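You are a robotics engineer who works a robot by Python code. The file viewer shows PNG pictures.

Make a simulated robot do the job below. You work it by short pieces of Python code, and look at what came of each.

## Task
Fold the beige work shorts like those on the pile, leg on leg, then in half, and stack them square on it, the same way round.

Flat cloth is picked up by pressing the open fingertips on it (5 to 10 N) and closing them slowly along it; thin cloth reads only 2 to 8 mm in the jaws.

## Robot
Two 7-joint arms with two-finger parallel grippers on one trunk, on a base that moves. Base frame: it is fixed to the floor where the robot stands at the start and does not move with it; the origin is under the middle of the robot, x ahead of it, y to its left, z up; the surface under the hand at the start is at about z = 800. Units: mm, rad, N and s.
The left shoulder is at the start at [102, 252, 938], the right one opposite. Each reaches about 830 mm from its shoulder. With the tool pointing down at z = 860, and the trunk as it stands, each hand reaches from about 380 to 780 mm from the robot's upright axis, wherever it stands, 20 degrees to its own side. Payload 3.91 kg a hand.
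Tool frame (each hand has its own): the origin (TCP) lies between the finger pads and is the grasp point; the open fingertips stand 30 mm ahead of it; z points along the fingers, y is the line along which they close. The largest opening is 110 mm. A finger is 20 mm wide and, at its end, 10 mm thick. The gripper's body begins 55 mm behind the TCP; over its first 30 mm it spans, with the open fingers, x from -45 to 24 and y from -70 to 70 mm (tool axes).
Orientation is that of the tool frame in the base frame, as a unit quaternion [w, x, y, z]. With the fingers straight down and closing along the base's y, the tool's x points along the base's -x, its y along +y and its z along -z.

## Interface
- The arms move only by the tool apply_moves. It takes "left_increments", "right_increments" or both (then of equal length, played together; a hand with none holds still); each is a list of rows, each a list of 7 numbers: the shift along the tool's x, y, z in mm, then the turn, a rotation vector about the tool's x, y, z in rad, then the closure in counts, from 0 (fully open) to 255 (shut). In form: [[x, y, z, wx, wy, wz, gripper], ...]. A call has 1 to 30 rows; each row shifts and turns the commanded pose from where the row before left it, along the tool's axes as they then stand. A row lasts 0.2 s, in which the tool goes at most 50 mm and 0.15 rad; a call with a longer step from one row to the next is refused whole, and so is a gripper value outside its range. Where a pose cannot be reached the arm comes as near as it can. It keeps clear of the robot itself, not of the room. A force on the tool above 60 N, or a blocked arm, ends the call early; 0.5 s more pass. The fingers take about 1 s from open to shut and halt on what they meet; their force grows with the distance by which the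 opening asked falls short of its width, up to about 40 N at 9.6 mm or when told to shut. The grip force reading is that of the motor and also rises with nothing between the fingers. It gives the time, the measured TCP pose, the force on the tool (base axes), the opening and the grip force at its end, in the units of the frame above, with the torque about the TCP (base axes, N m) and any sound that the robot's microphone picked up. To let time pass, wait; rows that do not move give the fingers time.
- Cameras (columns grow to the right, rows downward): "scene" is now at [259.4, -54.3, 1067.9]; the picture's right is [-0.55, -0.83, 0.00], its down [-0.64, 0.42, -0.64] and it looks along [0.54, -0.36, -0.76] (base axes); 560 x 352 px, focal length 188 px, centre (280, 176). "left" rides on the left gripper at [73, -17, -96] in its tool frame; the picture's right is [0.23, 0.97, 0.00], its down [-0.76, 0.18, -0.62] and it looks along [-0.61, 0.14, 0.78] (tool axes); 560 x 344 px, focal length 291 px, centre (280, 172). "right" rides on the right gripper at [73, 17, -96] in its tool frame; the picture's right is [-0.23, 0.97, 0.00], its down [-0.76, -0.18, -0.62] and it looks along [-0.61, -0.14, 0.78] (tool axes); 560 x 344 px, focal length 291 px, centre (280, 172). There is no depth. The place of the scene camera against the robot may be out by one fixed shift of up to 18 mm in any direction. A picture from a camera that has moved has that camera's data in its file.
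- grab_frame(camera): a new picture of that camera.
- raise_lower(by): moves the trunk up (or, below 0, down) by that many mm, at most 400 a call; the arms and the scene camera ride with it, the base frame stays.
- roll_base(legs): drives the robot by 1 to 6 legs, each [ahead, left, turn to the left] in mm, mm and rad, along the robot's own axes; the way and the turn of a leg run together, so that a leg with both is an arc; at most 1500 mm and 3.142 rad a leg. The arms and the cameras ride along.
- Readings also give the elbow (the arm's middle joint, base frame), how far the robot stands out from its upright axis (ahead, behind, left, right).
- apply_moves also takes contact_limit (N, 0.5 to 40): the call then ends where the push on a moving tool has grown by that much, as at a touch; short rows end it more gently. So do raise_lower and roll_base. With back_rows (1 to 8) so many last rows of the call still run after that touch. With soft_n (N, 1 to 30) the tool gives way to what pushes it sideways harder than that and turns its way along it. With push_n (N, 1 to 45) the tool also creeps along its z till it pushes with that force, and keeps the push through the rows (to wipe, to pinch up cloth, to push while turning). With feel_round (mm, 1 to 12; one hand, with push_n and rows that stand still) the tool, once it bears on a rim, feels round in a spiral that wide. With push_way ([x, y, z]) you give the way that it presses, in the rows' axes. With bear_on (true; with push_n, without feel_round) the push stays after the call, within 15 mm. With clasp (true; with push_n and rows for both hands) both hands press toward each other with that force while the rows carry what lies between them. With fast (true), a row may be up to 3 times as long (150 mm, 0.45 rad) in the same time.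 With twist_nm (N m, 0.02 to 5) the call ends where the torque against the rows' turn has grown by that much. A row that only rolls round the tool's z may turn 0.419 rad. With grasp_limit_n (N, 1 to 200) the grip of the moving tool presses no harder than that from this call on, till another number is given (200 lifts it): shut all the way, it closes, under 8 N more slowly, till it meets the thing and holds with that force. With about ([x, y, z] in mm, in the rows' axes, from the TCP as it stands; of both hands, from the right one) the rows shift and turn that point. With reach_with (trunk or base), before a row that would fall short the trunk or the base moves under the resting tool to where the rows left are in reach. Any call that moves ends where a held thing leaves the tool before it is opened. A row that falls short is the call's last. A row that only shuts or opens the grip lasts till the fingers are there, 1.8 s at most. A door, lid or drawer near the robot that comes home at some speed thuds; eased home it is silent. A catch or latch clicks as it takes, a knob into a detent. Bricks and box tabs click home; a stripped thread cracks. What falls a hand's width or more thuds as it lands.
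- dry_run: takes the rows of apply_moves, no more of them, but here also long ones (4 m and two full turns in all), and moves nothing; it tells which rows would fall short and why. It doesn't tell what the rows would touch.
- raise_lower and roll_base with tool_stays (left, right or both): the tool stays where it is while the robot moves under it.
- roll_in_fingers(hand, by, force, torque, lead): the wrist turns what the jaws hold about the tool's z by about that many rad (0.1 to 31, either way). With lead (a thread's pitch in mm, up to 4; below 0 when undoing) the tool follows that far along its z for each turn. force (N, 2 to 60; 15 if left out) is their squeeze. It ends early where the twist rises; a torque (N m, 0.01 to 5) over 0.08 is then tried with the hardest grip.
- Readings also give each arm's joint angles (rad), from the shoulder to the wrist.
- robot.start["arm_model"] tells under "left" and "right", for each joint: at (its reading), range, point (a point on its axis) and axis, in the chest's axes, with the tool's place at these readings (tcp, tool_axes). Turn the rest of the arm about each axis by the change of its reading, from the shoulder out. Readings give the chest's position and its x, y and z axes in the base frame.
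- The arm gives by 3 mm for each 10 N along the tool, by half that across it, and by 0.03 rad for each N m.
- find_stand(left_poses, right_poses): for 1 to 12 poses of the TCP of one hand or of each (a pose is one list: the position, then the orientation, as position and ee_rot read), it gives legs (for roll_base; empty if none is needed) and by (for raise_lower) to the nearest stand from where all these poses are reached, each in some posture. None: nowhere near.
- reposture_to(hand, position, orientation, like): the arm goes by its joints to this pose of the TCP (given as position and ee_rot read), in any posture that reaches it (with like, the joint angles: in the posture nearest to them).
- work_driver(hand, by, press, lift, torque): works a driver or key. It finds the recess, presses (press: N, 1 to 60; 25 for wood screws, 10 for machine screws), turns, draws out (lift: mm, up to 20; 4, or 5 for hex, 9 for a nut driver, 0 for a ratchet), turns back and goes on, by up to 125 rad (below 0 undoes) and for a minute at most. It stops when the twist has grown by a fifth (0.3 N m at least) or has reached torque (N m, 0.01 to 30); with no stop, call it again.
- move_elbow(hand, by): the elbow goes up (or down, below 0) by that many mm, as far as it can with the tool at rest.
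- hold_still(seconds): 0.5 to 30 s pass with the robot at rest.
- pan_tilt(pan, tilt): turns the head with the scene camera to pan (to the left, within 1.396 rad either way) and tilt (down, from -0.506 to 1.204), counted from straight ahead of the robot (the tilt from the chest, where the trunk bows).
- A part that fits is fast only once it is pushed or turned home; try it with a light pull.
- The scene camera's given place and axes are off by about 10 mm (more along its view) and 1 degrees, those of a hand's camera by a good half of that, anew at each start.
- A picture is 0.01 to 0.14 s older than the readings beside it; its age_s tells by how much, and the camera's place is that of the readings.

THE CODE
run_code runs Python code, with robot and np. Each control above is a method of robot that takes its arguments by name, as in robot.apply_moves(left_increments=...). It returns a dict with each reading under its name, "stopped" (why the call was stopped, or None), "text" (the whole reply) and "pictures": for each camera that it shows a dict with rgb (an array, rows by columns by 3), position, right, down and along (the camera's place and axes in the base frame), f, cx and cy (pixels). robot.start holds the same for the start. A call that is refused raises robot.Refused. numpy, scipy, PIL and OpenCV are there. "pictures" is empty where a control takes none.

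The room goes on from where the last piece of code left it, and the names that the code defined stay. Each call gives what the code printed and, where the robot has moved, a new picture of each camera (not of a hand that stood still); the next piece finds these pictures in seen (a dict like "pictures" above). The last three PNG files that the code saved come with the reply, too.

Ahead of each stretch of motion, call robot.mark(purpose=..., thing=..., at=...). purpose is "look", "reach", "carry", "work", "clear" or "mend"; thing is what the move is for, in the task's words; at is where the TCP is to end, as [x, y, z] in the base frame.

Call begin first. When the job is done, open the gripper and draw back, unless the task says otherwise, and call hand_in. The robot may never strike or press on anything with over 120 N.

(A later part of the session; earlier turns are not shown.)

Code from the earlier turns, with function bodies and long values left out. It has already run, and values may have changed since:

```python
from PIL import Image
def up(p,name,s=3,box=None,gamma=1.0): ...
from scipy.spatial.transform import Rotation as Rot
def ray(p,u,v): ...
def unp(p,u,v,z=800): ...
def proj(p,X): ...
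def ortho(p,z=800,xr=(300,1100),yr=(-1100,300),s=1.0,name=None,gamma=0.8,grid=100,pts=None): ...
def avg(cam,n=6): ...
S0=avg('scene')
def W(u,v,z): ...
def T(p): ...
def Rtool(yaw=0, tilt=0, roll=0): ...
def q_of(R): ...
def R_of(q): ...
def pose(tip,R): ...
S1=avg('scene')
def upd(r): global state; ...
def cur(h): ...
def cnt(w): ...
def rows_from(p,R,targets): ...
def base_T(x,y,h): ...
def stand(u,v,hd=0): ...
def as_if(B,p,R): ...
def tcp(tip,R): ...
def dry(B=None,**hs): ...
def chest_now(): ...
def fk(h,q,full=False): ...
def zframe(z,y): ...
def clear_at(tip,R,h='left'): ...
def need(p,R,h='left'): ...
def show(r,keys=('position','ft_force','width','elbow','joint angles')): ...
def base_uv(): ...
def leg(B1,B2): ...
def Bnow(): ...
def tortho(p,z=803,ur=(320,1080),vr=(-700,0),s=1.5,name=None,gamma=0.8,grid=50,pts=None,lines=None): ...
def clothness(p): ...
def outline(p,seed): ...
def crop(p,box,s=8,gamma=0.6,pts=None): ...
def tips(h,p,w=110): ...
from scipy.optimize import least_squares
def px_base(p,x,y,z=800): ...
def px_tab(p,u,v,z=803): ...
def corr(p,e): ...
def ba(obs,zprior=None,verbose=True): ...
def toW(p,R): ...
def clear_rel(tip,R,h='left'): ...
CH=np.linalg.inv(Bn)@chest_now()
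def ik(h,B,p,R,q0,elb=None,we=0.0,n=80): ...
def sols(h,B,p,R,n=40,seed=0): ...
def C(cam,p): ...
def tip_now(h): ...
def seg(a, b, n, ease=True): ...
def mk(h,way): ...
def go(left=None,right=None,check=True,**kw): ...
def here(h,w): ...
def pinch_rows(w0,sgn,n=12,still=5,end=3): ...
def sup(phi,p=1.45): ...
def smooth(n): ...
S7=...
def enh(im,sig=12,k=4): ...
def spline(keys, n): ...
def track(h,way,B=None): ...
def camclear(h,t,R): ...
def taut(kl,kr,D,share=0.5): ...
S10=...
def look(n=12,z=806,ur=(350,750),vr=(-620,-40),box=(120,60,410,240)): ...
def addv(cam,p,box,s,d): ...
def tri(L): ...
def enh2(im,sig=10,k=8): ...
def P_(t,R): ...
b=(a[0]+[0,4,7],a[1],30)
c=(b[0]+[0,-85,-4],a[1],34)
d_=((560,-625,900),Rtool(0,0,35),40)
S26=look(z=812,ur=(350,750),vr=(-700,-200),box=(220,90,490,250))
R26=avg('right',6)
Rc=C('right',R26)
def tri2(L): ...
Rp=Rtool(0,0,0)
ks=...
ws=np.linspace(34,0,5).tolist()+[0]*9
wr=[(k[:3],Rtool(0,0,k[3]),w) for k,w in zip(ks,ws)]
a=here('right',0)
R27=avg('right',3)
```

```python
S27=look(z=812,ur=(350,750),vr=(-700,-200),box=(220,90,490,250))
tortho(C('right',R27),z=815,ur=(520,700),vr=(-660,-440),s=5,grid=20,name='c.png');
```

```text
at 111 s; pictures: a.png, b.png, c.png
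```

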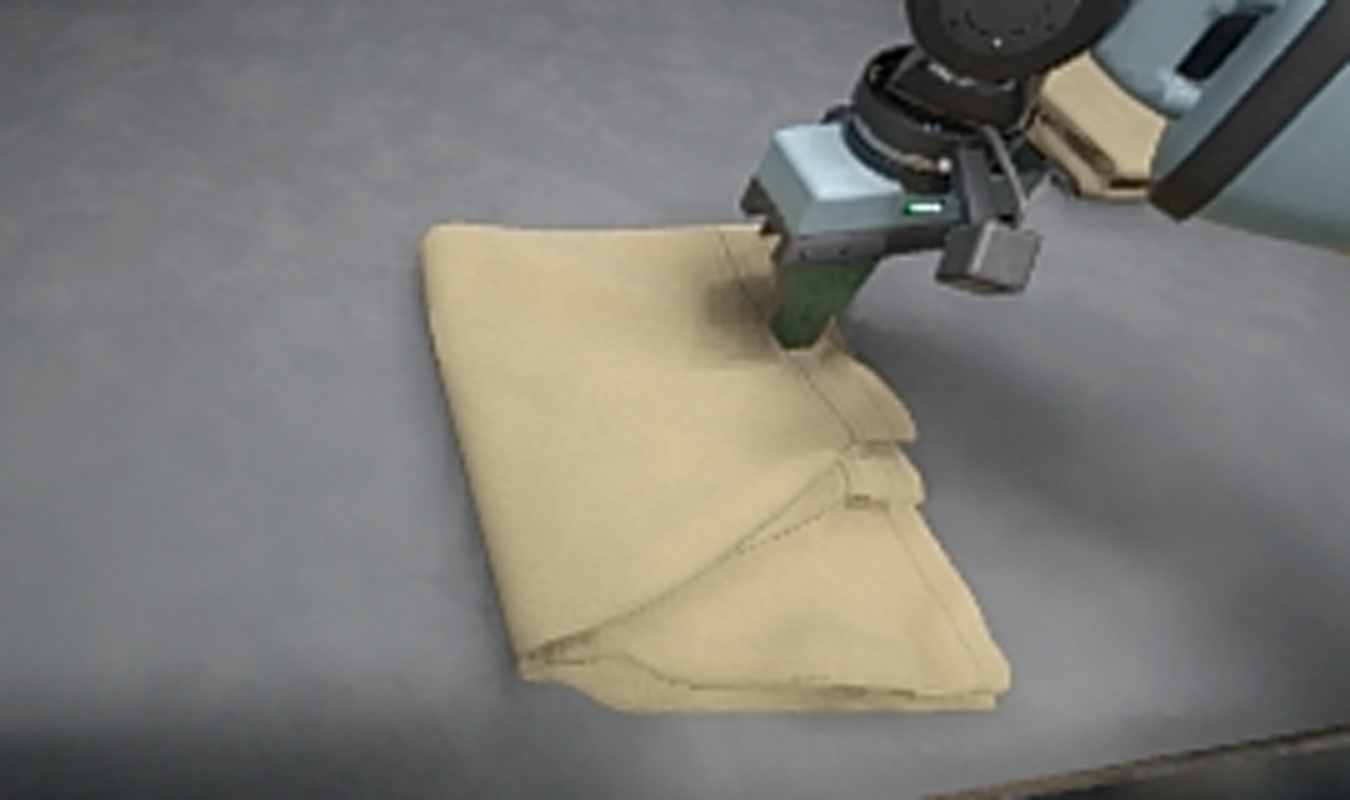

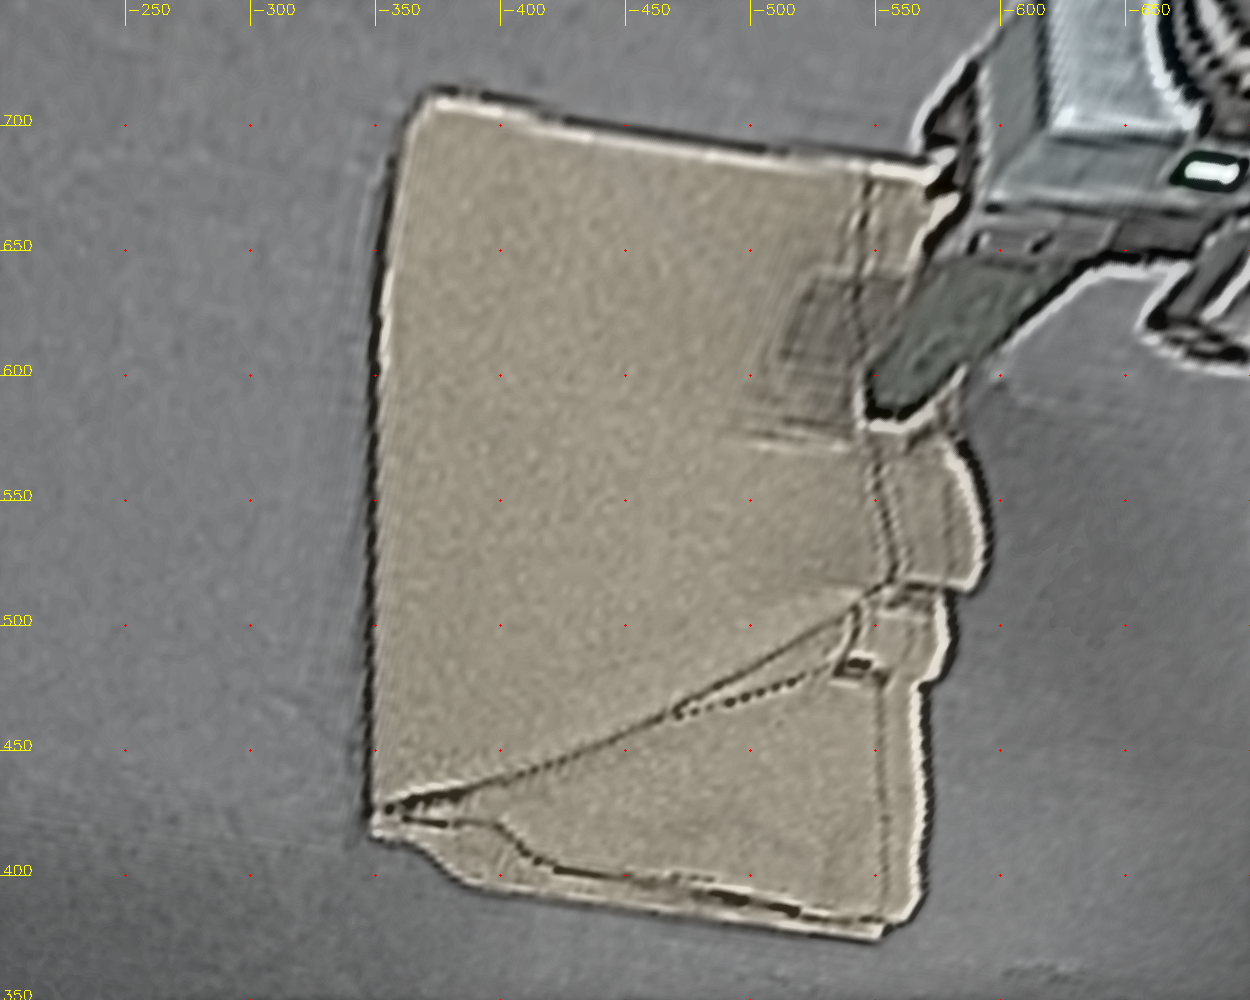

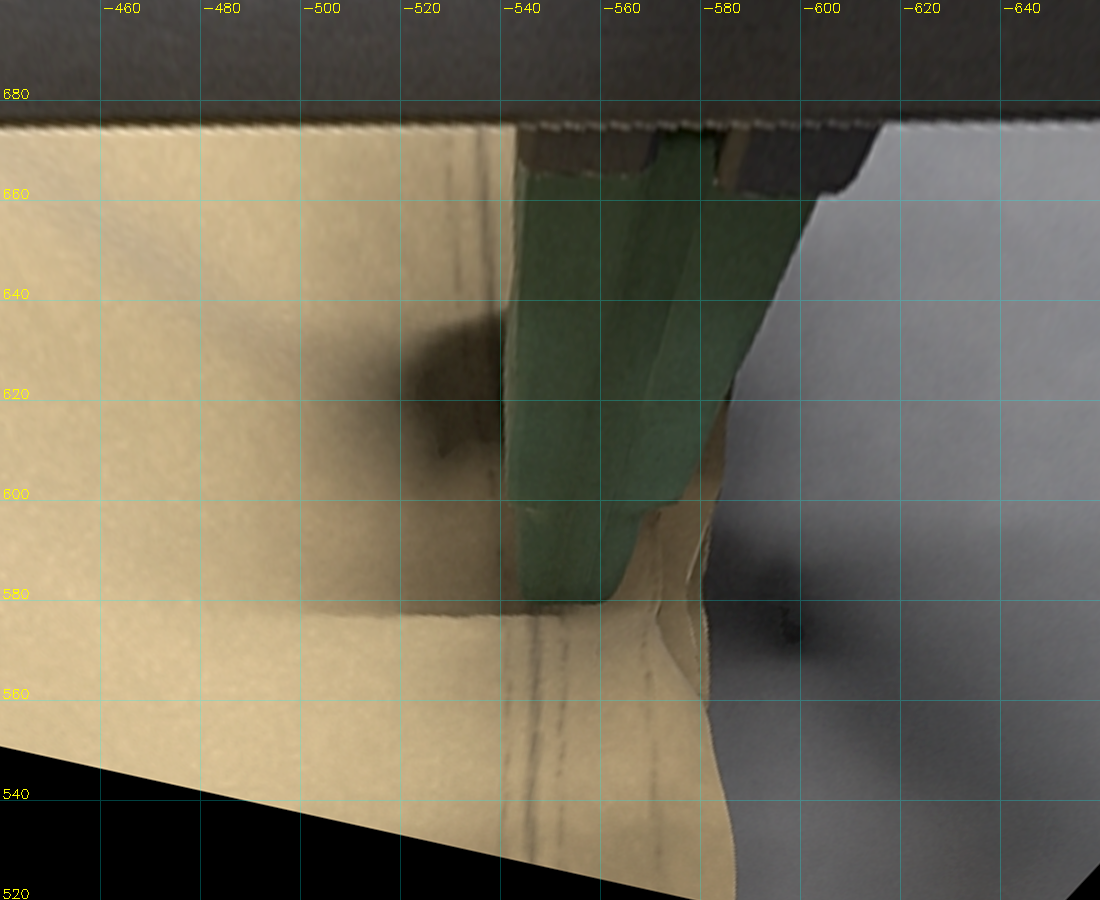

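```python
a=here('right',0)
b=((589,-553,836),Rp,0);c=((589,-564,838),Rp,0);d_=((589,-574,815),Rp,0);e_=((589,-574,800),Rp,0)
robot.mark(purpose="work",thing="press the kink in the waistband flat",at=list(tcp(W(589,-574,810),Rp)))
r=go(None,seg(a,b,2,False)+seg(b,c,1,False)+seg(c,d_,3,False))
r=go(None,seg(here('right',0),e_,6,False),contact_limit=8)
R28=avg('right',3);up(R28,'c.png',3,box=(100,0,460,260),gamma=0.6)
```

```text
t 112.8 stopped: None base [129.1, -192.7, 0.248]
  left tip(uvz) [571.5 159.6 948.8] F [-0.1, -0.2, 0.3] w 55.0 gf 0.1 elbow [ 267.  340. 1136.] q [2.59, 1.264, -1.89, 2.016, 1.578, -1.447, 0.744]
  right tip(uvz) [ 588.9 -574.1  813.7] F [0.3, 0.7, 2.4] w 0.0 gf 30.6 elbow [ 334. -749. 1043.] q [1.854, 1.068, -1.391, 1.773, 1.442, -1.55, 0.702]
  ["right joints allow a turn about the tool's z of: [2.269, -3.665]"]
t 114.4 stopped: stopped in row 5 (right hand): the force on the tool changed by as much as was asked; the commanded pose now lies on the row's line, as far along as the tool got base [129.1, -192.7, 0.248]
  left tip(uvz) [571.3 159.7 948.8] F [-0.1, -0.3, 0.3] w 55.0 gf 0.0 elbow [ 267.  340. 1136.] q [2.59, 1.264, -1.89, 2.014, 1.578, -1.447, 0.744]
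  right tip(uvz) [ 588.9 -573.7  812.4] F [0.3, 0.0, 4.4] w 0.0 gf 29.8 elbow [ 334. -749. 1042.] q [1.847, 1.07, -1.386, 1.775, 1.438, -1.545, 0.7]
  ["right joints allow a turn about the tool's z of: [2.269, -3.665]", "stopped in row 5 (right hand): the force on the tool changed by as much as was asked; the commanded pose now lies on the row's line, as far along as the tool got"]
at 114 s; pictures: scene, right, c.png
```

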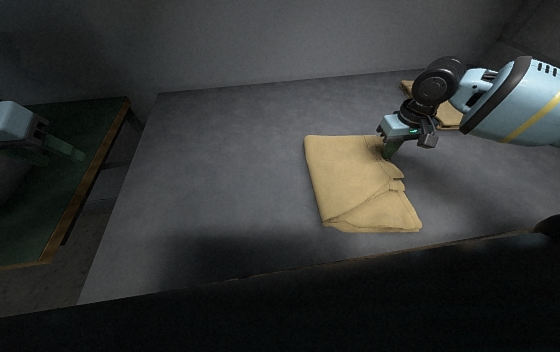

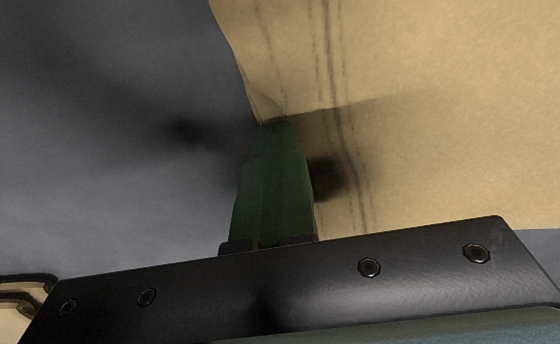

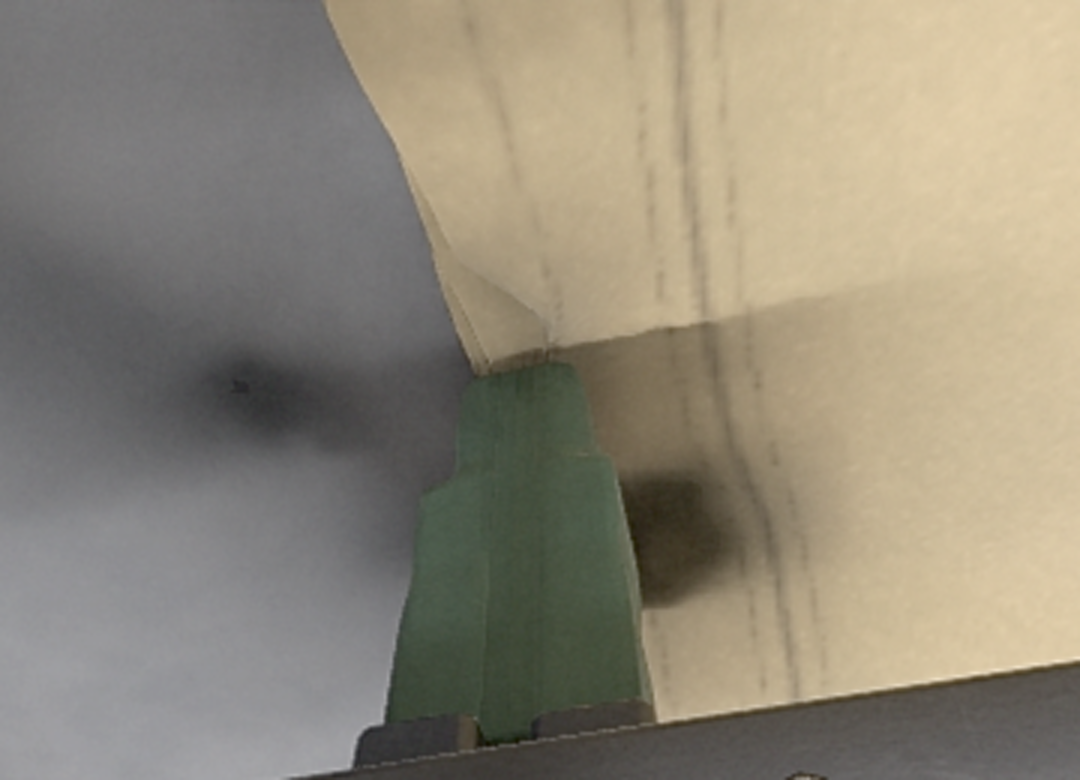

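```python
CH0=CH.copy()
def chest_at(x,z,pitch):
    M=np.eye(4);M[:3,:3]=Rot.from_euler('y',np.radians(pitch)).as_matrix();M[:3,3]=x,0,z;return M
CH=chest_at(18,1253,21.8)
BP=stand(160,-715,-12)
for nm,h,tip,R in [('hang','left',(875,-842,1045),Rtool(90,0,-45)),('hang','left',(875,-842,1045),Rtool(-90,0,45)),('end','left',(720,-842,840),Rtool(90,0,-35)),('end','left',(720,-842,840),Rtool(-90,0,35)),('hang','right',(875,-1037,1045),Rtool(90,0,-45)),('end','right',(712,-1037,840),Rtool(90,0,-35))]:
    S=sols(h,BP,tcp(W(*tip),R),R,n=24)
    print(nm,h,len(S),q_of(R)[0].round(2))
    for s in S[:12:3]: print('   ',round(s[0],2),s[1].round(2),s[2].round())
CH=CH0
pickL=[P_((650,-365,900),Rtool(0,0,-9)),P_((650,-368,806),Rtool(0,0,-9)),P_((650,-388,806),Rtool(0,0,-9)),P_((650,-420,900),Rtool(0,0,-9))]
pickR=[P_((455,-480,900),Rtool(0,0,-9)),P_((455,-362,806),Rtool(0,0,-9)),P_((455,-382,806),Rtool(0,0,-9)),P_((455,-415,900),Rtool(0,0,-9))]
for st in [(79,-218,0),(50,-300,0),(50,-350,0),(20,-300,-10),(70,-280,-8),(30,-380,0)]:
    print(st,dry(stand(*st),left=pickL,right=pickR)['text'][:260])
```

```text
hang left 15 -0.3
    0.25 [ 1.51 -0.15 -0.76  0.94  0.03 -1.4   2.47] [ 531. -609. 1127.]
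    0.05 [ 1.64 -0.06 -1.09  0.94 -2.81  1.37 -0.5 ] [ 551. -587. 1158.]
    0.01 [ 1.62 -0.07 -1.04  0.94 -2.85  1.38 -0.52] [ 549. -589. 1153.]
    0.0 [ 1.38 -0.4  -0.21  0.94 -0.49 -1.33  2.17] [ 485. -665. 1105.]
hang left 16 0.24
    0.4 [ 1.8  -0.   -1.44  0.94  0.64 -1.28 -0.33] [ 564. -575. 1201.]
    0.22 [ 1.49 -0.18 -0.7   0.94 -0.03 -1.4  -0.71] [ 526. -615. 1122.]
    0.13 [ 1.43 -0.27 -0.49  0.94 -0.23 -1.39 -0.82] [ 509. -635. 1110.]
    0.02 [ 1.38 -0.38 -0.26  0.94 -0.45 -1.34 -0.95] [ 489. -660. 1105.]
end left 19 -0.24
    0.39 [ 1.76 -0.01 -2.05  1.27 -2.3   1.15  0.29] [ 558. -574. 1170.]
    0.16 [ 1.97 -0.17 -2.4   1.27  1.11 -0.92 -2.67] [ 550. -619. 1229.]
    0.04 [ 1.32  0.05 -1.38  1.27 -2.82  1.42 -0.12] [ 513. -546. 1054.]
    0.0 [ 0.92 -0.19 -0.7   1.27  2.86  1.43 -0.64] [ 412. -596.  980.]
end left 17 0.19
    0.46 [ 1.42  0.06 -1.52  1.27  0.44 -1.38 -0.03] [ 529. -546. 1078.]
    0.21 [ 0.92 -0.2  -0.7   1.27 -0.28 -1.43 -0.64] [ 411. -596.  980.]
    0.11 [ 0.84 -0.3  -0.54  1.27 -0.44 -1.38 -0.77] [ 384. -619.  976.]
    0.01 [ 1.3   0.04 -1.34  1.27 -2.85  1.43  2.99] [ 508. -547. 1048.]
hang right 15 -0.3
    0.81 [ 1.95  0.41 -1.73  1.07  1.19 -0.75 -0.91] [  431. -1139.  1241.]
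    0.63 [ 1.47  0.22 -0.64  1.07  0.53 -1.16 -1.33] [  427. -1087.  1115.]
    0.59 [ 1.44  0.18 -0.55  1.07  0.47 -1.19 -1.38] [  428. -1076.  1107.]
    0.39 [ 2.16  0.33 -2.18  1.07  1.49 -0.53 -0.82] [  438. -1120.  1295.]
end right 17 -0.24
    0.97 [ 1.48  0.68 -1.57  1.54  0.69 -0.85 -0.61] [  346. -1204.  1121.]
    0.9 [ 1.01  0.53 -0.82  1.54  0.5  -1.11 -1.06] [  300. -1154.  1016.]
    0.82 [ 0.91  0.42 -0.62  1.54  0.42 -1.18 -1.2 ] [  291. -1124.   989.]
    0.69 [ 0.82  0.28 -0.41  1.54  0.32 -1.24 -1.37] [  286. -1083.   965.]
(79, -218, 0) left hand would fall short: row 1, 2, 3, 4 (row 1: the arm would meet the robot's body; short by 10.0 mm and 0.0 rad; no clear posture reaches the last pose from here; it does with the base 0.0 mm ahead and -100.0 to the left; it does with the tool turned by [
(50, -300, 0) left hand would fall short: row 4 (row 4: the arm would meet the robot's body; short by 12.0 mm and 0.0 rad; no clear posture reaches the last pose from here; it does with the base 100.0 mm ahead and 0.0 to the left; it does with the tool turned by [0.07, -0.2
(50, -350, 0) every row is in reach
(20, -300, -10) every row is in reach
(70, -280, -8) every row is in reach
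(30, -380, 0) every row is in reach
at 114 s; pictures: scene
```

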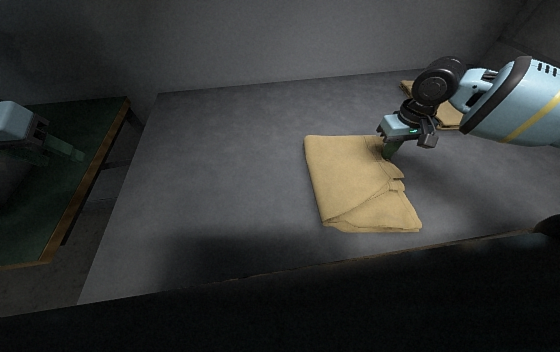

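```python
for nm,p,pts in (('S0',S0,[(1030,458),(1130,505),(1222,553)]),('S1',S1,[(1345,388),(1400,475),(1470,572)]),('S10',S10,[(1200,600),(1240,680),(1280,745)])):
    print(nm,[T(unp(C('scene',p),x/3,y/3,0)).round() for x,y in pts])
tortho(C('scene',S7),z=0,ur=(200,900),vr=(-1700,-700),s=1.0,name='a.png',gamma=0.45,grid=100);
tortho(C('scene',S0),z=0,ur=(200,900),vr=(-1700,-700),s=1.0,name='b.png',gamma=0.45,grid=100);
up(S7,'c.png',6,box=(340,140,560,290),gamma=0.45)
```

```text
S0 [array([  625., -1271.,     0.]), array([  349., -1293.,     0.]), array([  123., -1295.,     0.])]
S1 [array([  658., -1267.,     0.]), array([  445., -1263.,     0.]), array([  232., -1275.,     0.])]
S10 [array([  642., -1271.,     0.]), array([  443., -1260.,     0.]), array([  303., -1268.,     0.])]
at 114 s; pictures: a.png, b.png, c.png
```

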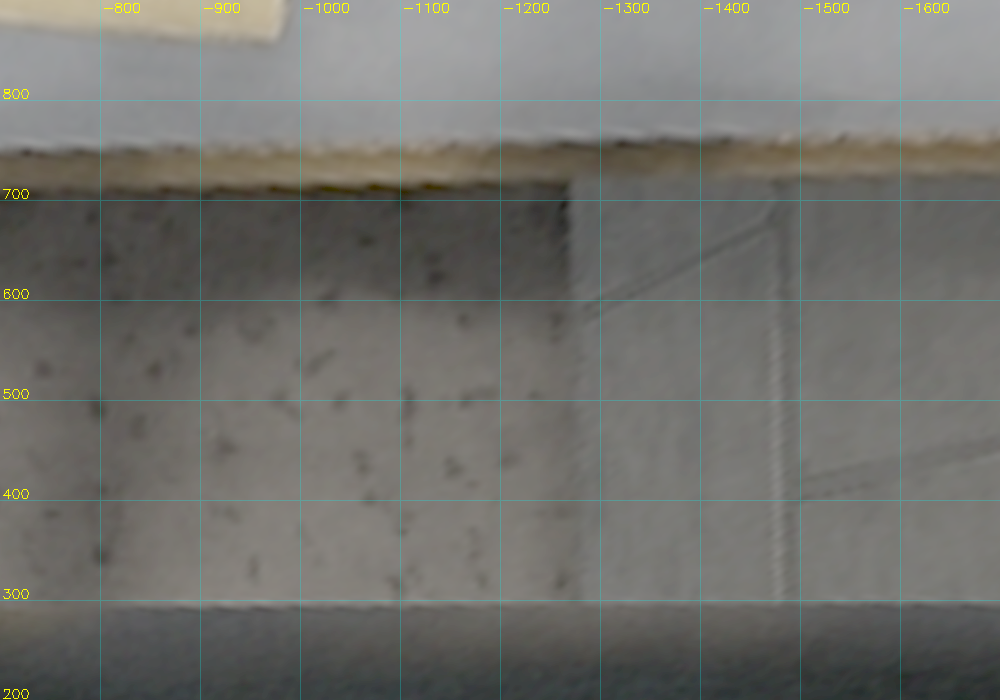

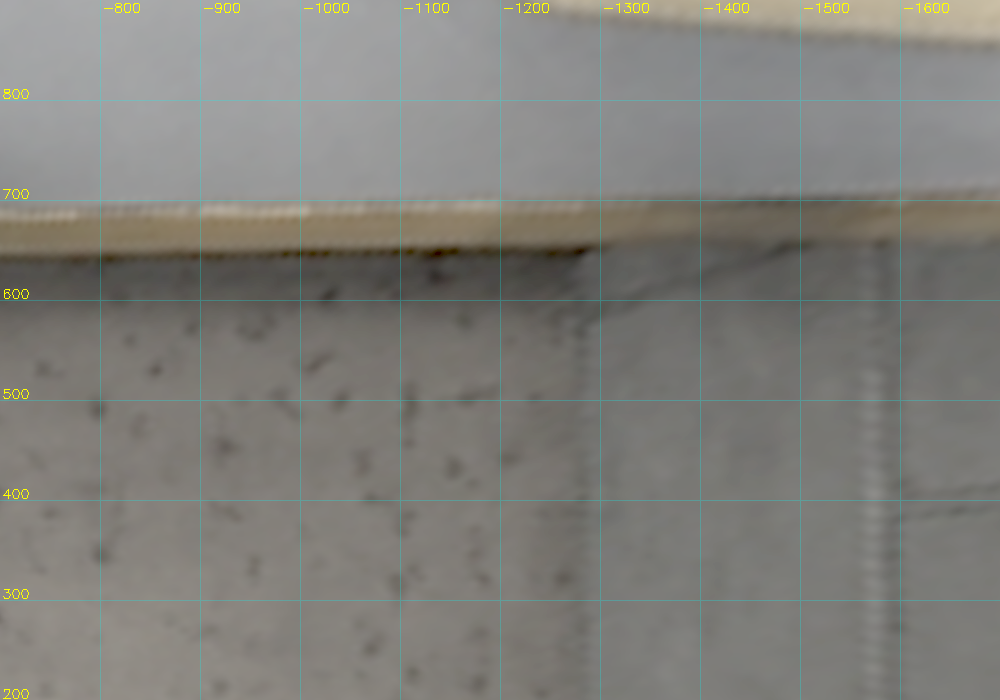

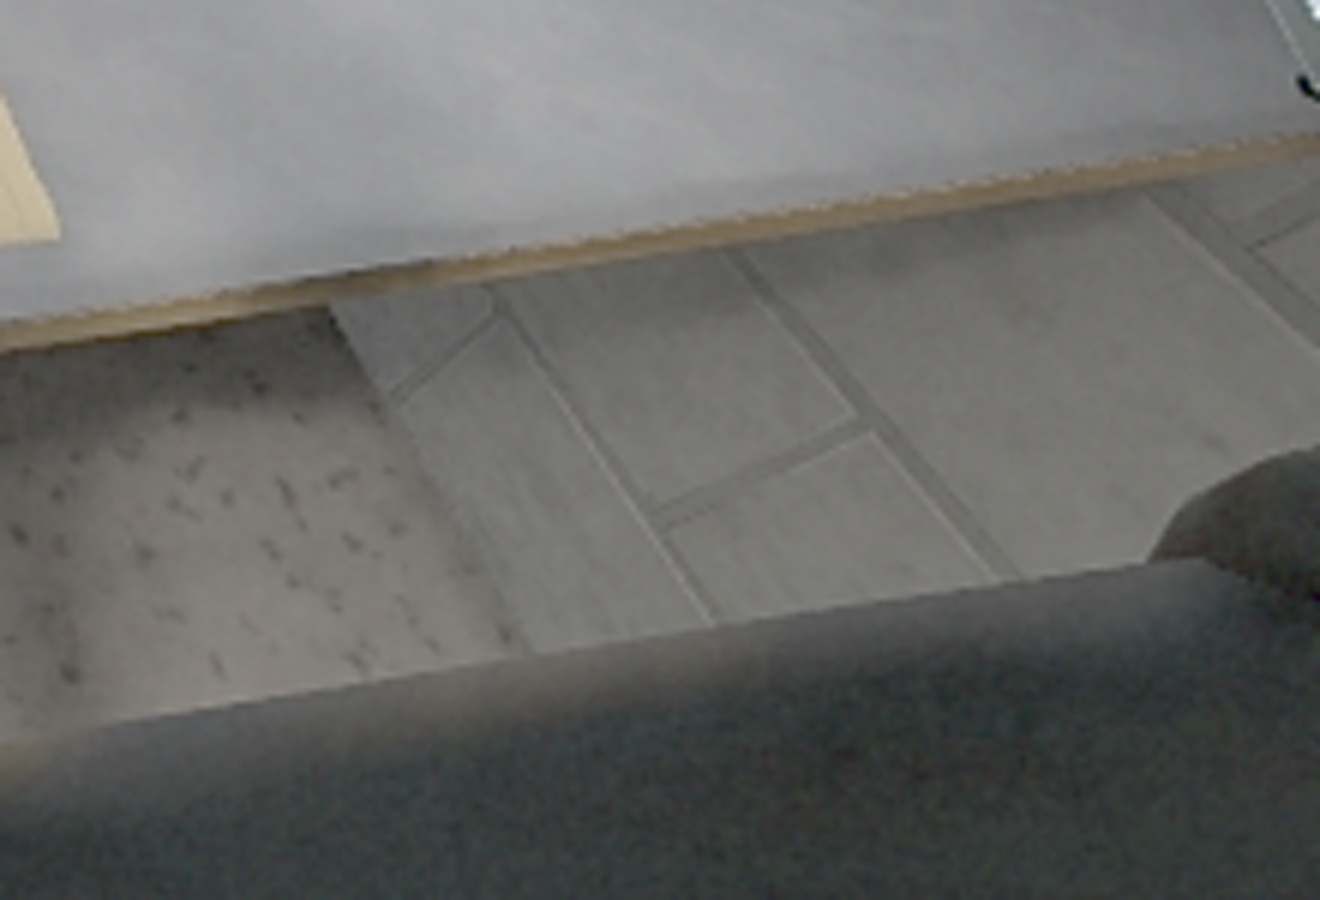

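```python
a=here('right',0);b=here('left',55)
wr=seg(a,(a[0]+[0,3,28],a[1],6),2,False);wr+=seg(wr[-1],((520,-330,905),Rtool(0,0,-5),46),10)
wl=seg(b,((640,10,930),Rtool(-72,0,3),48),12)
print([round(Rot.from_matrix(x[1].T@y[1]).magnitude(),3) for x,y in zip(wl[:-1],wl[1:])])
robot.mark(purpose="reach",thing="fold edge of the folded shorts",at=list(tcp(W(470,-365,845),Rtool(0,0,-9))))
r=go(wl,wr)
if r:
    r=upd(robot.roll_base(legs=[leg(Bnow(),stand(55,-355,-4))]));show(r);print(base_uv())
    S29=look(z=815,ur=(350,750),vr=(-700,-200),box=(170,90,440,250))
```

```text
[0.085, 0.104, 0.119, 0.13, 0.136, 0.136, 0.13, 0.119, 0.104, 0.085, 0.064]
t 117.2 stopped: None base [129.1, -192.7, 0.248]
  left tip(uvz) [640.4   9.8 930.2] F [-0.1, -0.3, 0.5] w 49.0 gf 0.1 elbow [ 412.  225. 1162.] q [2.435, 0.7, -1.836, 1.628, 1.761, -1.487, -0.368]
  right tip(uvz) [ 519.5 -329.8  902.8] F [0.1, -0.3, -0.1] w 46.2 gf 0.0 elbow [ 456. -610. 1096.] q [2.149, 0.518, -1.492, 1.967, 1.634, -1.74, 1.45]
  ["left joints allow a turn about the tool's z of: [2.618, -3.491]", "right joints allow a turn about the tool's z of: [1.571, -4.363]"]
t 119.1 stopped: None base [134.7, -331.8, 0.174]
  left tip(uvz) [ 632.4 -167.7  929.7] F [-0.4, -0.1, 0.0] w 49.0 gf 0.1 elbow [ 420.   63. 1162.] q [2.436, 0.7, -1.836, 1.627, 1.765, -1.489, -0.368]
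  right tip(uvz) [ 486.3 -497.7  902.2] F [0.3, 0.2, 0.2] w 46.2 gf 0.1 elbow [ 402. -774. 1096.] q [2.149, 0.52, -1.492, 1.969, 1.635, -1.737, 1.449]
(np.float64(50.429149369406964), np.float64(-354.5310013156509), np.float64(-4.030534364723677))
at 119 s; pictures: scene, right, left, a.png, b.png
```

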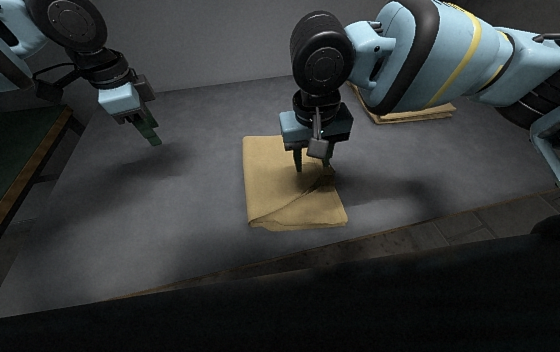

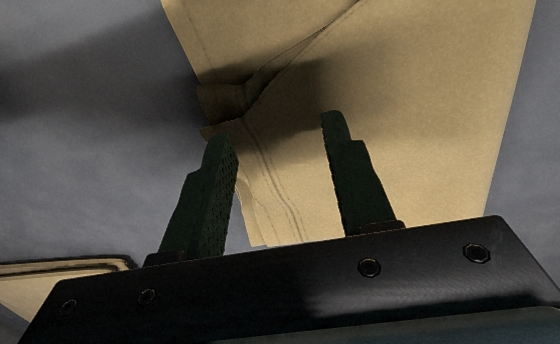

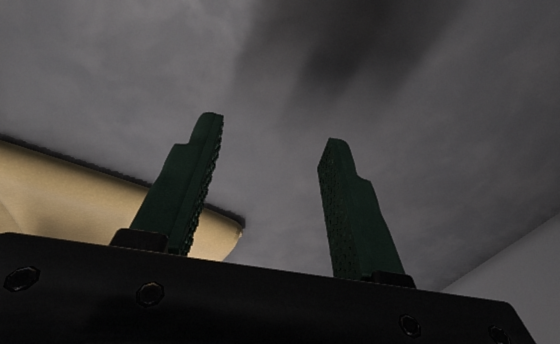

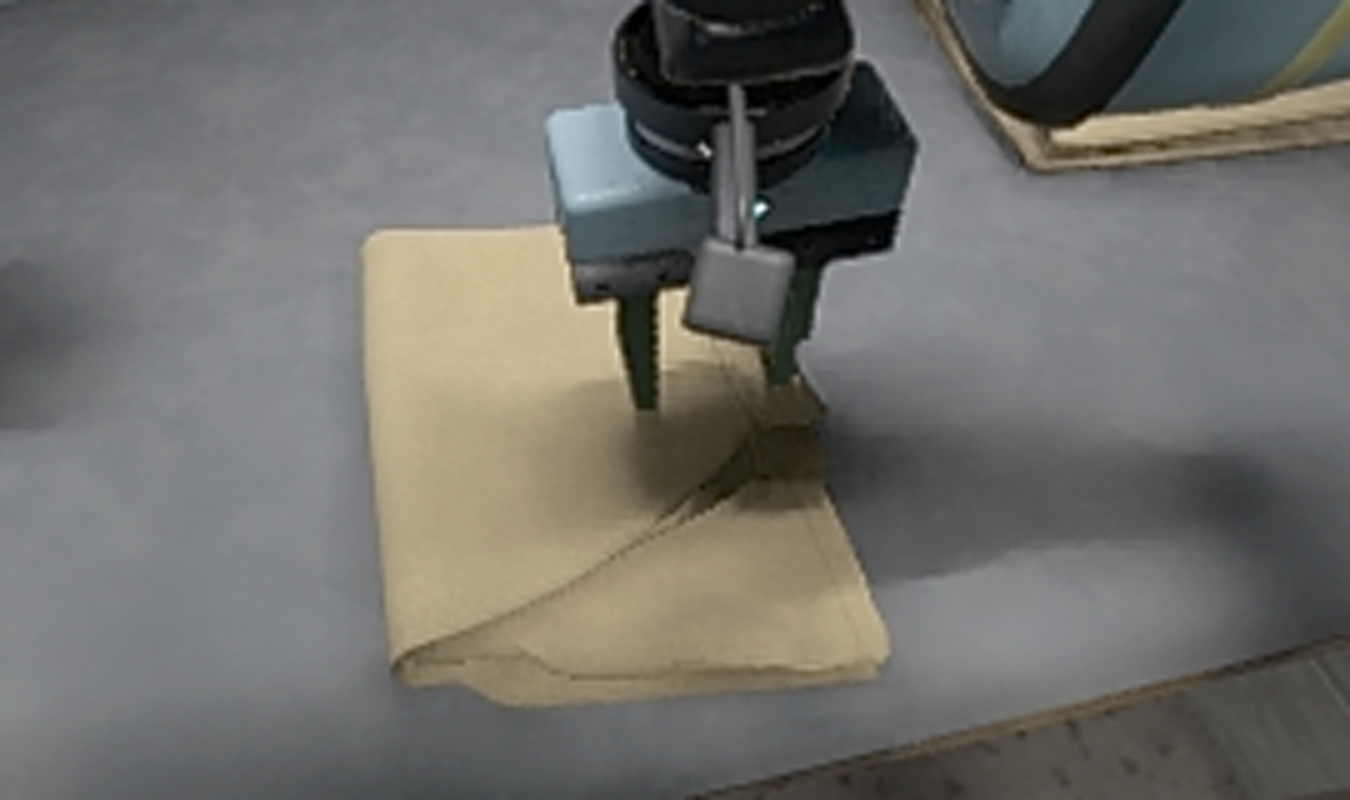

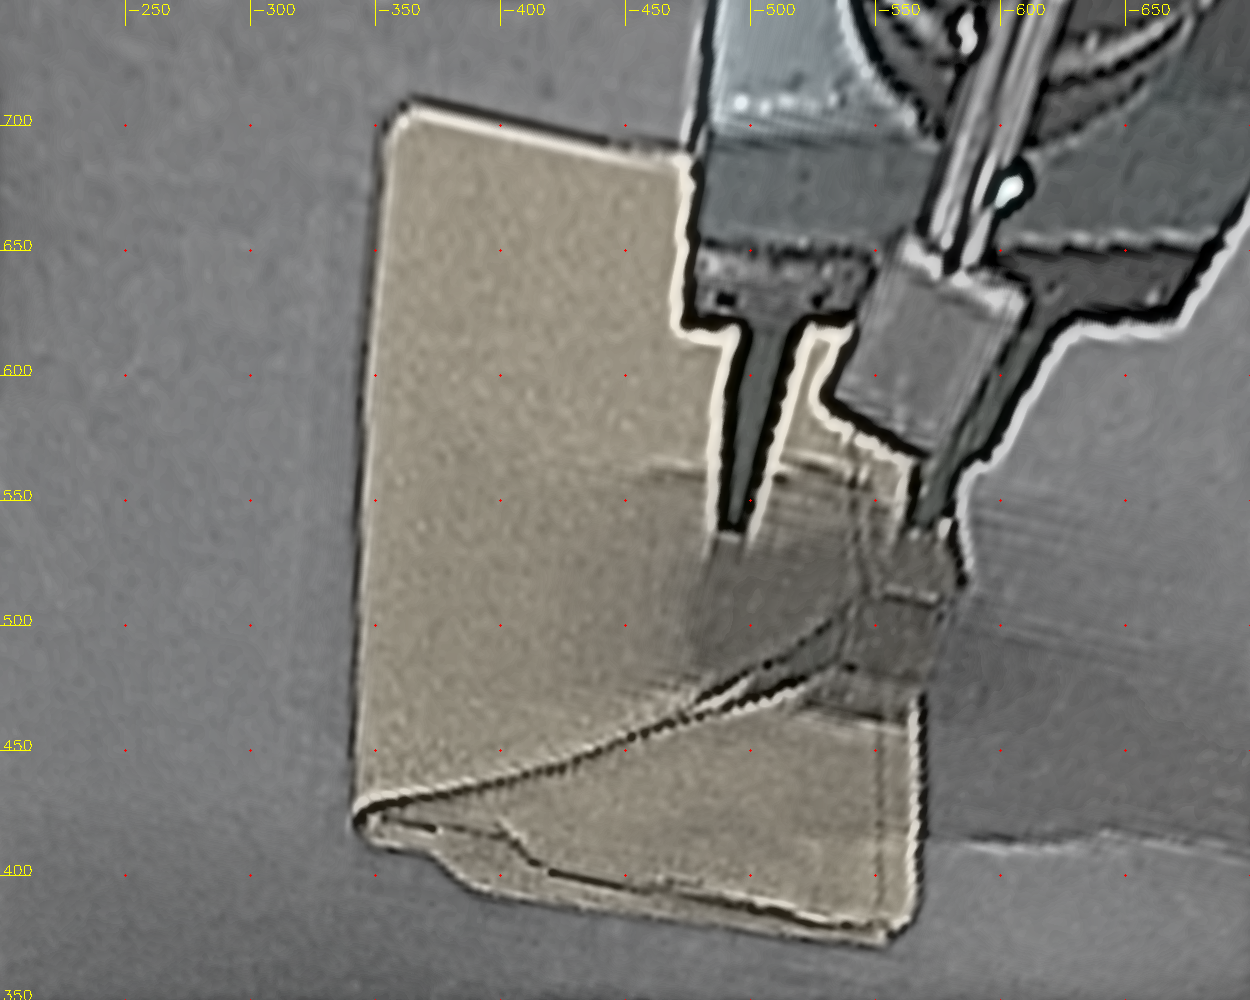

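```python
RL=Rtool(-182.5,0,9);RR=Rtool(-2.5,0,-9)
a=here('right',46);b=here('left',49)
wl=seg(b,((645,-367,852),RL,50),17);wr=seg(a,((470,-359,852),RR,50),12);wr+=[wr[-1]]*5
print(max(Rot.from_matrix(x[1].T@y[1]).magnitude() for x,y in zip(wl[:-1],wl[1:])))
robot.mark(purpose="reach",thing="fold edge of the folded shorts",at=list(tcp(W(470,-359,852),RR)))
r=go(wl,wr)
if r:
    L30=avg('left',4);R30=avg('right',4)
    a=tortho(C('left',L30),z=818,ur=(560,720),vr=(-460,-300),s=5,grid=20);b=tortho(C('right',R30),z=815,ur=(390,550),vr=(-460,-300),s=5,grid=20)
    Image.fromarray(np.hstack([a,b])).save('a.png')
```

```text
0.1403566644907139
t 123.1 stopped: None base [134.7, -332.2, 0.174]
  left tip(uvz) [ 644.7 -368.2  852. ] F [0.0, -0.3, 0.3] w 49.0 gf 0.0 elbow [ 478.  -77. 1093.] q [2.159, 0.262, -1.684, 1.283, 1.724, -1.354, -2.11]
  right tip(uvz) [ 469.9 -359.8  852.2] F [0.1, -0.3, -0.1] w 49.2 gf 0.1 elbow [ 443. -632. 1075.] q [2.094, 0.075, -1.59, 1.723, 1.559, -1.712, 1.621]
  ["left joints allow a turn about the tool's z of: [0.873, -5.236]", "right joints allow a turn about the tool's z of: [1.396, -4.538]"]
at 123 s; pictures: scene, right, left, a.png
```

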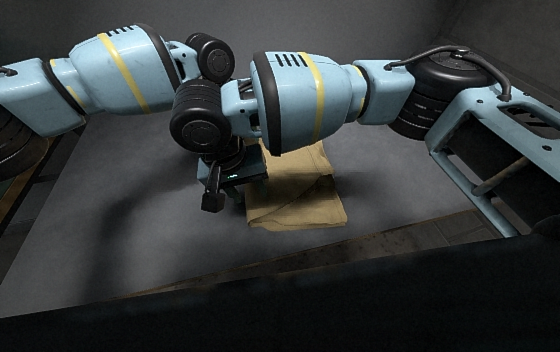

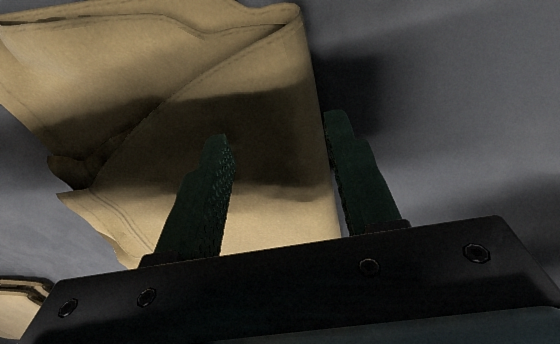

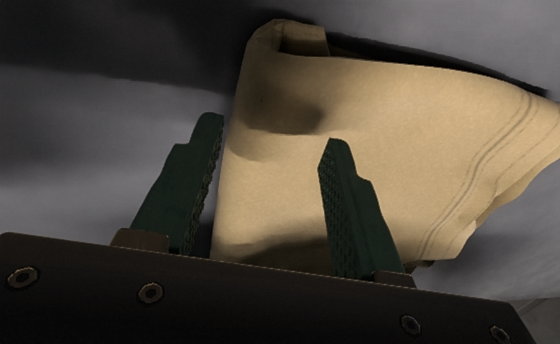

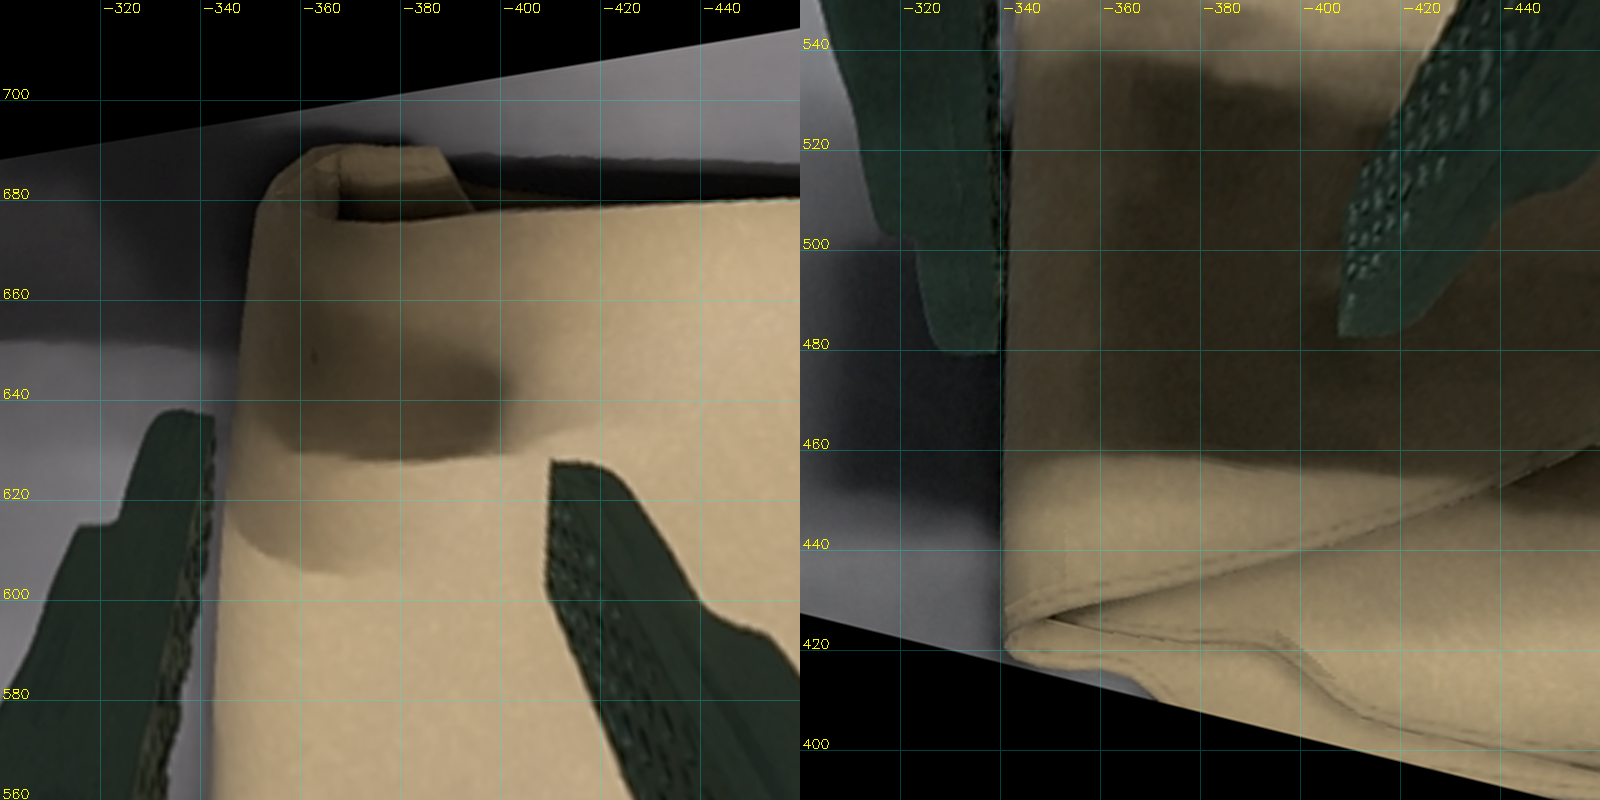

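```python
a=here('left',49);b=here('right',49)
wl=seg(a,((645,-364.5,828),RL,49),3,False);wl+=seg(wl[-1],((645,-364.5,803),RL,49),10,False)
wr=seg(b,((470,-357,826),RR,49),3,False);wr+=seg(wr[-1],((470,-357,801),RR,49),10,False)
robot.mark(purpose="reach",thing="fold edge of the folded shorts",at=list(tcp(W(470,-357,808),RR)))
r=go(wl,wr,contact_limit=5)
L31=avg('left',2);R31=avg('right',2)
Image.fromarray(np.hstack([crop(L31,(150,20,410,240),3),crop(R31,(150,20,410,240),3,0.5)])).save('a.png')
```

```text
t 126.6 stopped: stopped in row 13 (left hand): the force on the tool changed by as much as was asked; the commanded pose now lies on the row's line, as far along as the tool got base [134.7, -332.2, 0.174]
  left tip(uvz) [ 645.2 -364.6  810.1] F [0.2, 0.1, 2.4] w 49.0 gf 0.0 elbow [ 478.  -75. 1073.] q [2.094, 0.267, -1.717, 1.283, 1.676, -1.283, -2.115]
  right tip(uvz) [ 469.7 -356.6  806.3] F [0.2, 0.1, 1.6] w 49.2 gf 0.0 elbow [ 441. -628. 1049.] q [2.018, 0.061, -1.651, 1.696, 1.473, -1.658, 1.614]
  ["left joints allow a turn about the tool's z of: [0.873, -5.411]", "right joints allow a turn about the tool's z of: [1.396, -4.538]", "stopped in row 13 (left hand): the force on the tool changed by as much as was asked; the commanded pose now lies on the row's line, as far along as the tool got"]
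at 127 s; pictures: scene, right, left, a.png
```

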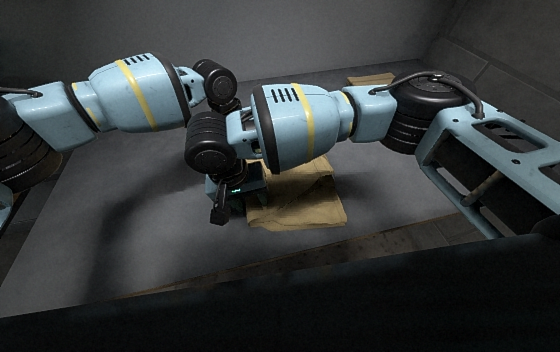

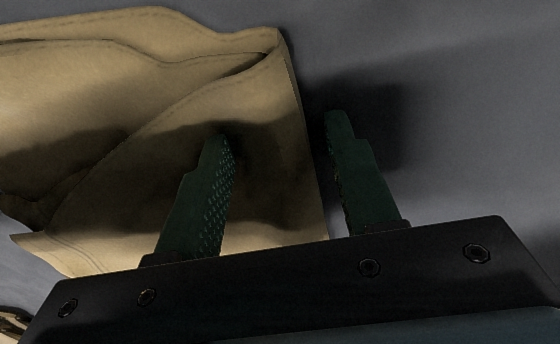

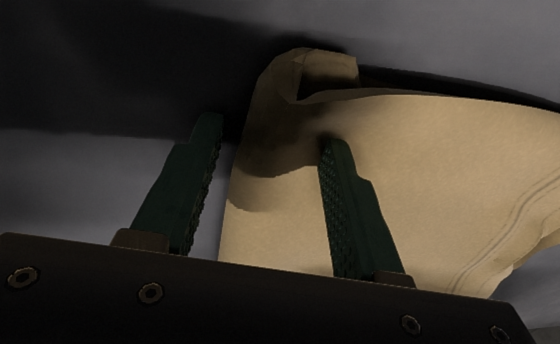

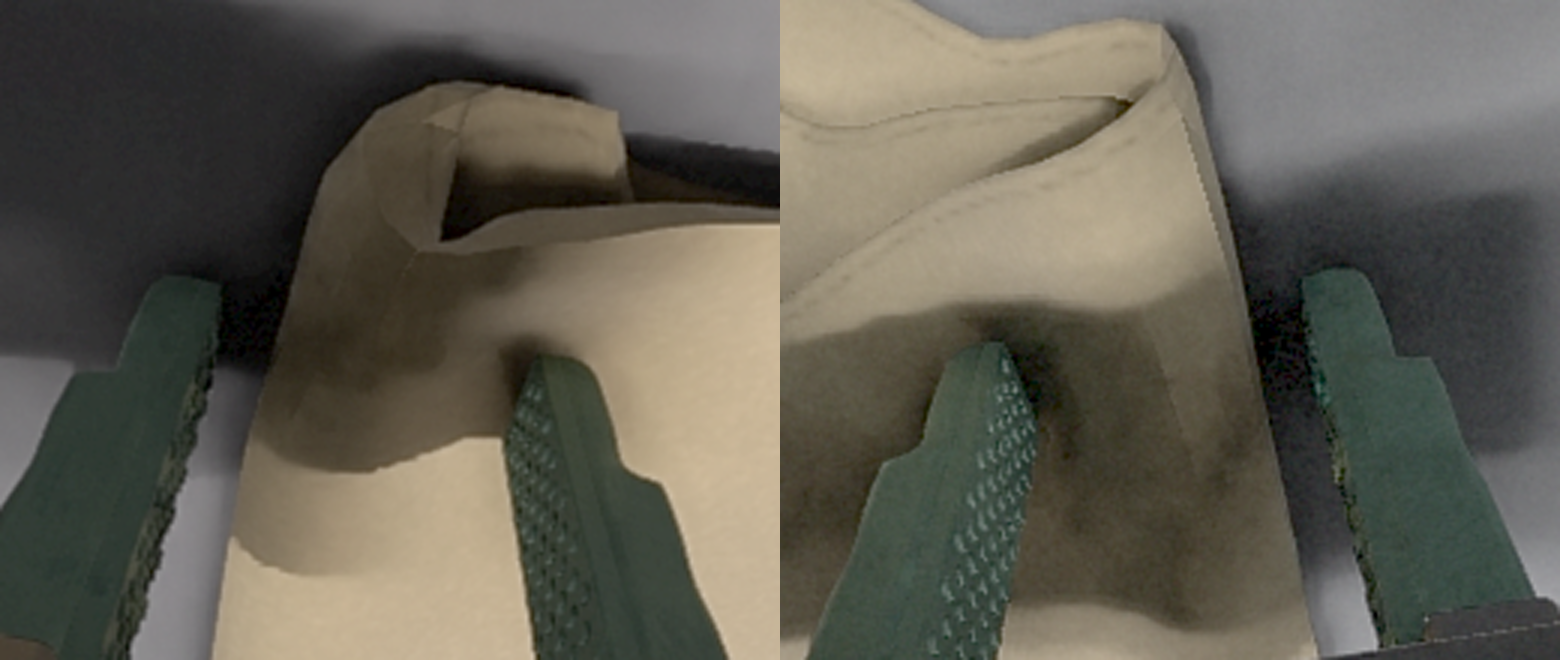

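```python
a=here('left',49);b=here('right',49)
a2=(a[0]+[-0.8,-20,0],a[1],0);b2=(b[0]+[-0.8,-20,0],b[1],0)
robot.mark(purpose="work",thing="pinch the fold edge of the shorts",at=list(tcp(W(*b2[0]),RR)))
r=go([a]*4+seg(a,a2,10,False)+[a2]*4,[b]*4+seg(b,b2,10,False)+[b2]*4,push_n=7)
L32=avg('left',2);R32=avg('right',2)
Image.fromarray(np.hstack([crop(L32,(150,20,410,240),3),crop(R32,(150,20,410,240),3,0.5)])).save('a.png')
```

```text
t 130.6 stopped: None base [134.7, -332.2, 0.174]
  left tip(uvz) [ 644.2 -383.4  816.9] F [-2.4, 1.0, 7.9] w 7.3 gf 36.9 elbow [ 479.  -93. 1073.] q [2.094, 0.216, -1.702, 1.241, 1.676, -1.3, -2.1]
  right tip(uvz) [ 469.5 -375.4  811.4] F [1.3, 1.5, 6.4] w 7.6 gf 38.6 elbow [ 440. -649. 1051.] q [2.021, 0.124, -1.639, 1.756, 1.471, -1.662, 1.613]
  ["left joints allow a turn about the tool's z of: [0.873, -5.411]", "right joints allow a turn about the tool's z of: [1.396, -4.538]"]
at 133 s; pictures: scene, right, left, a.png
```

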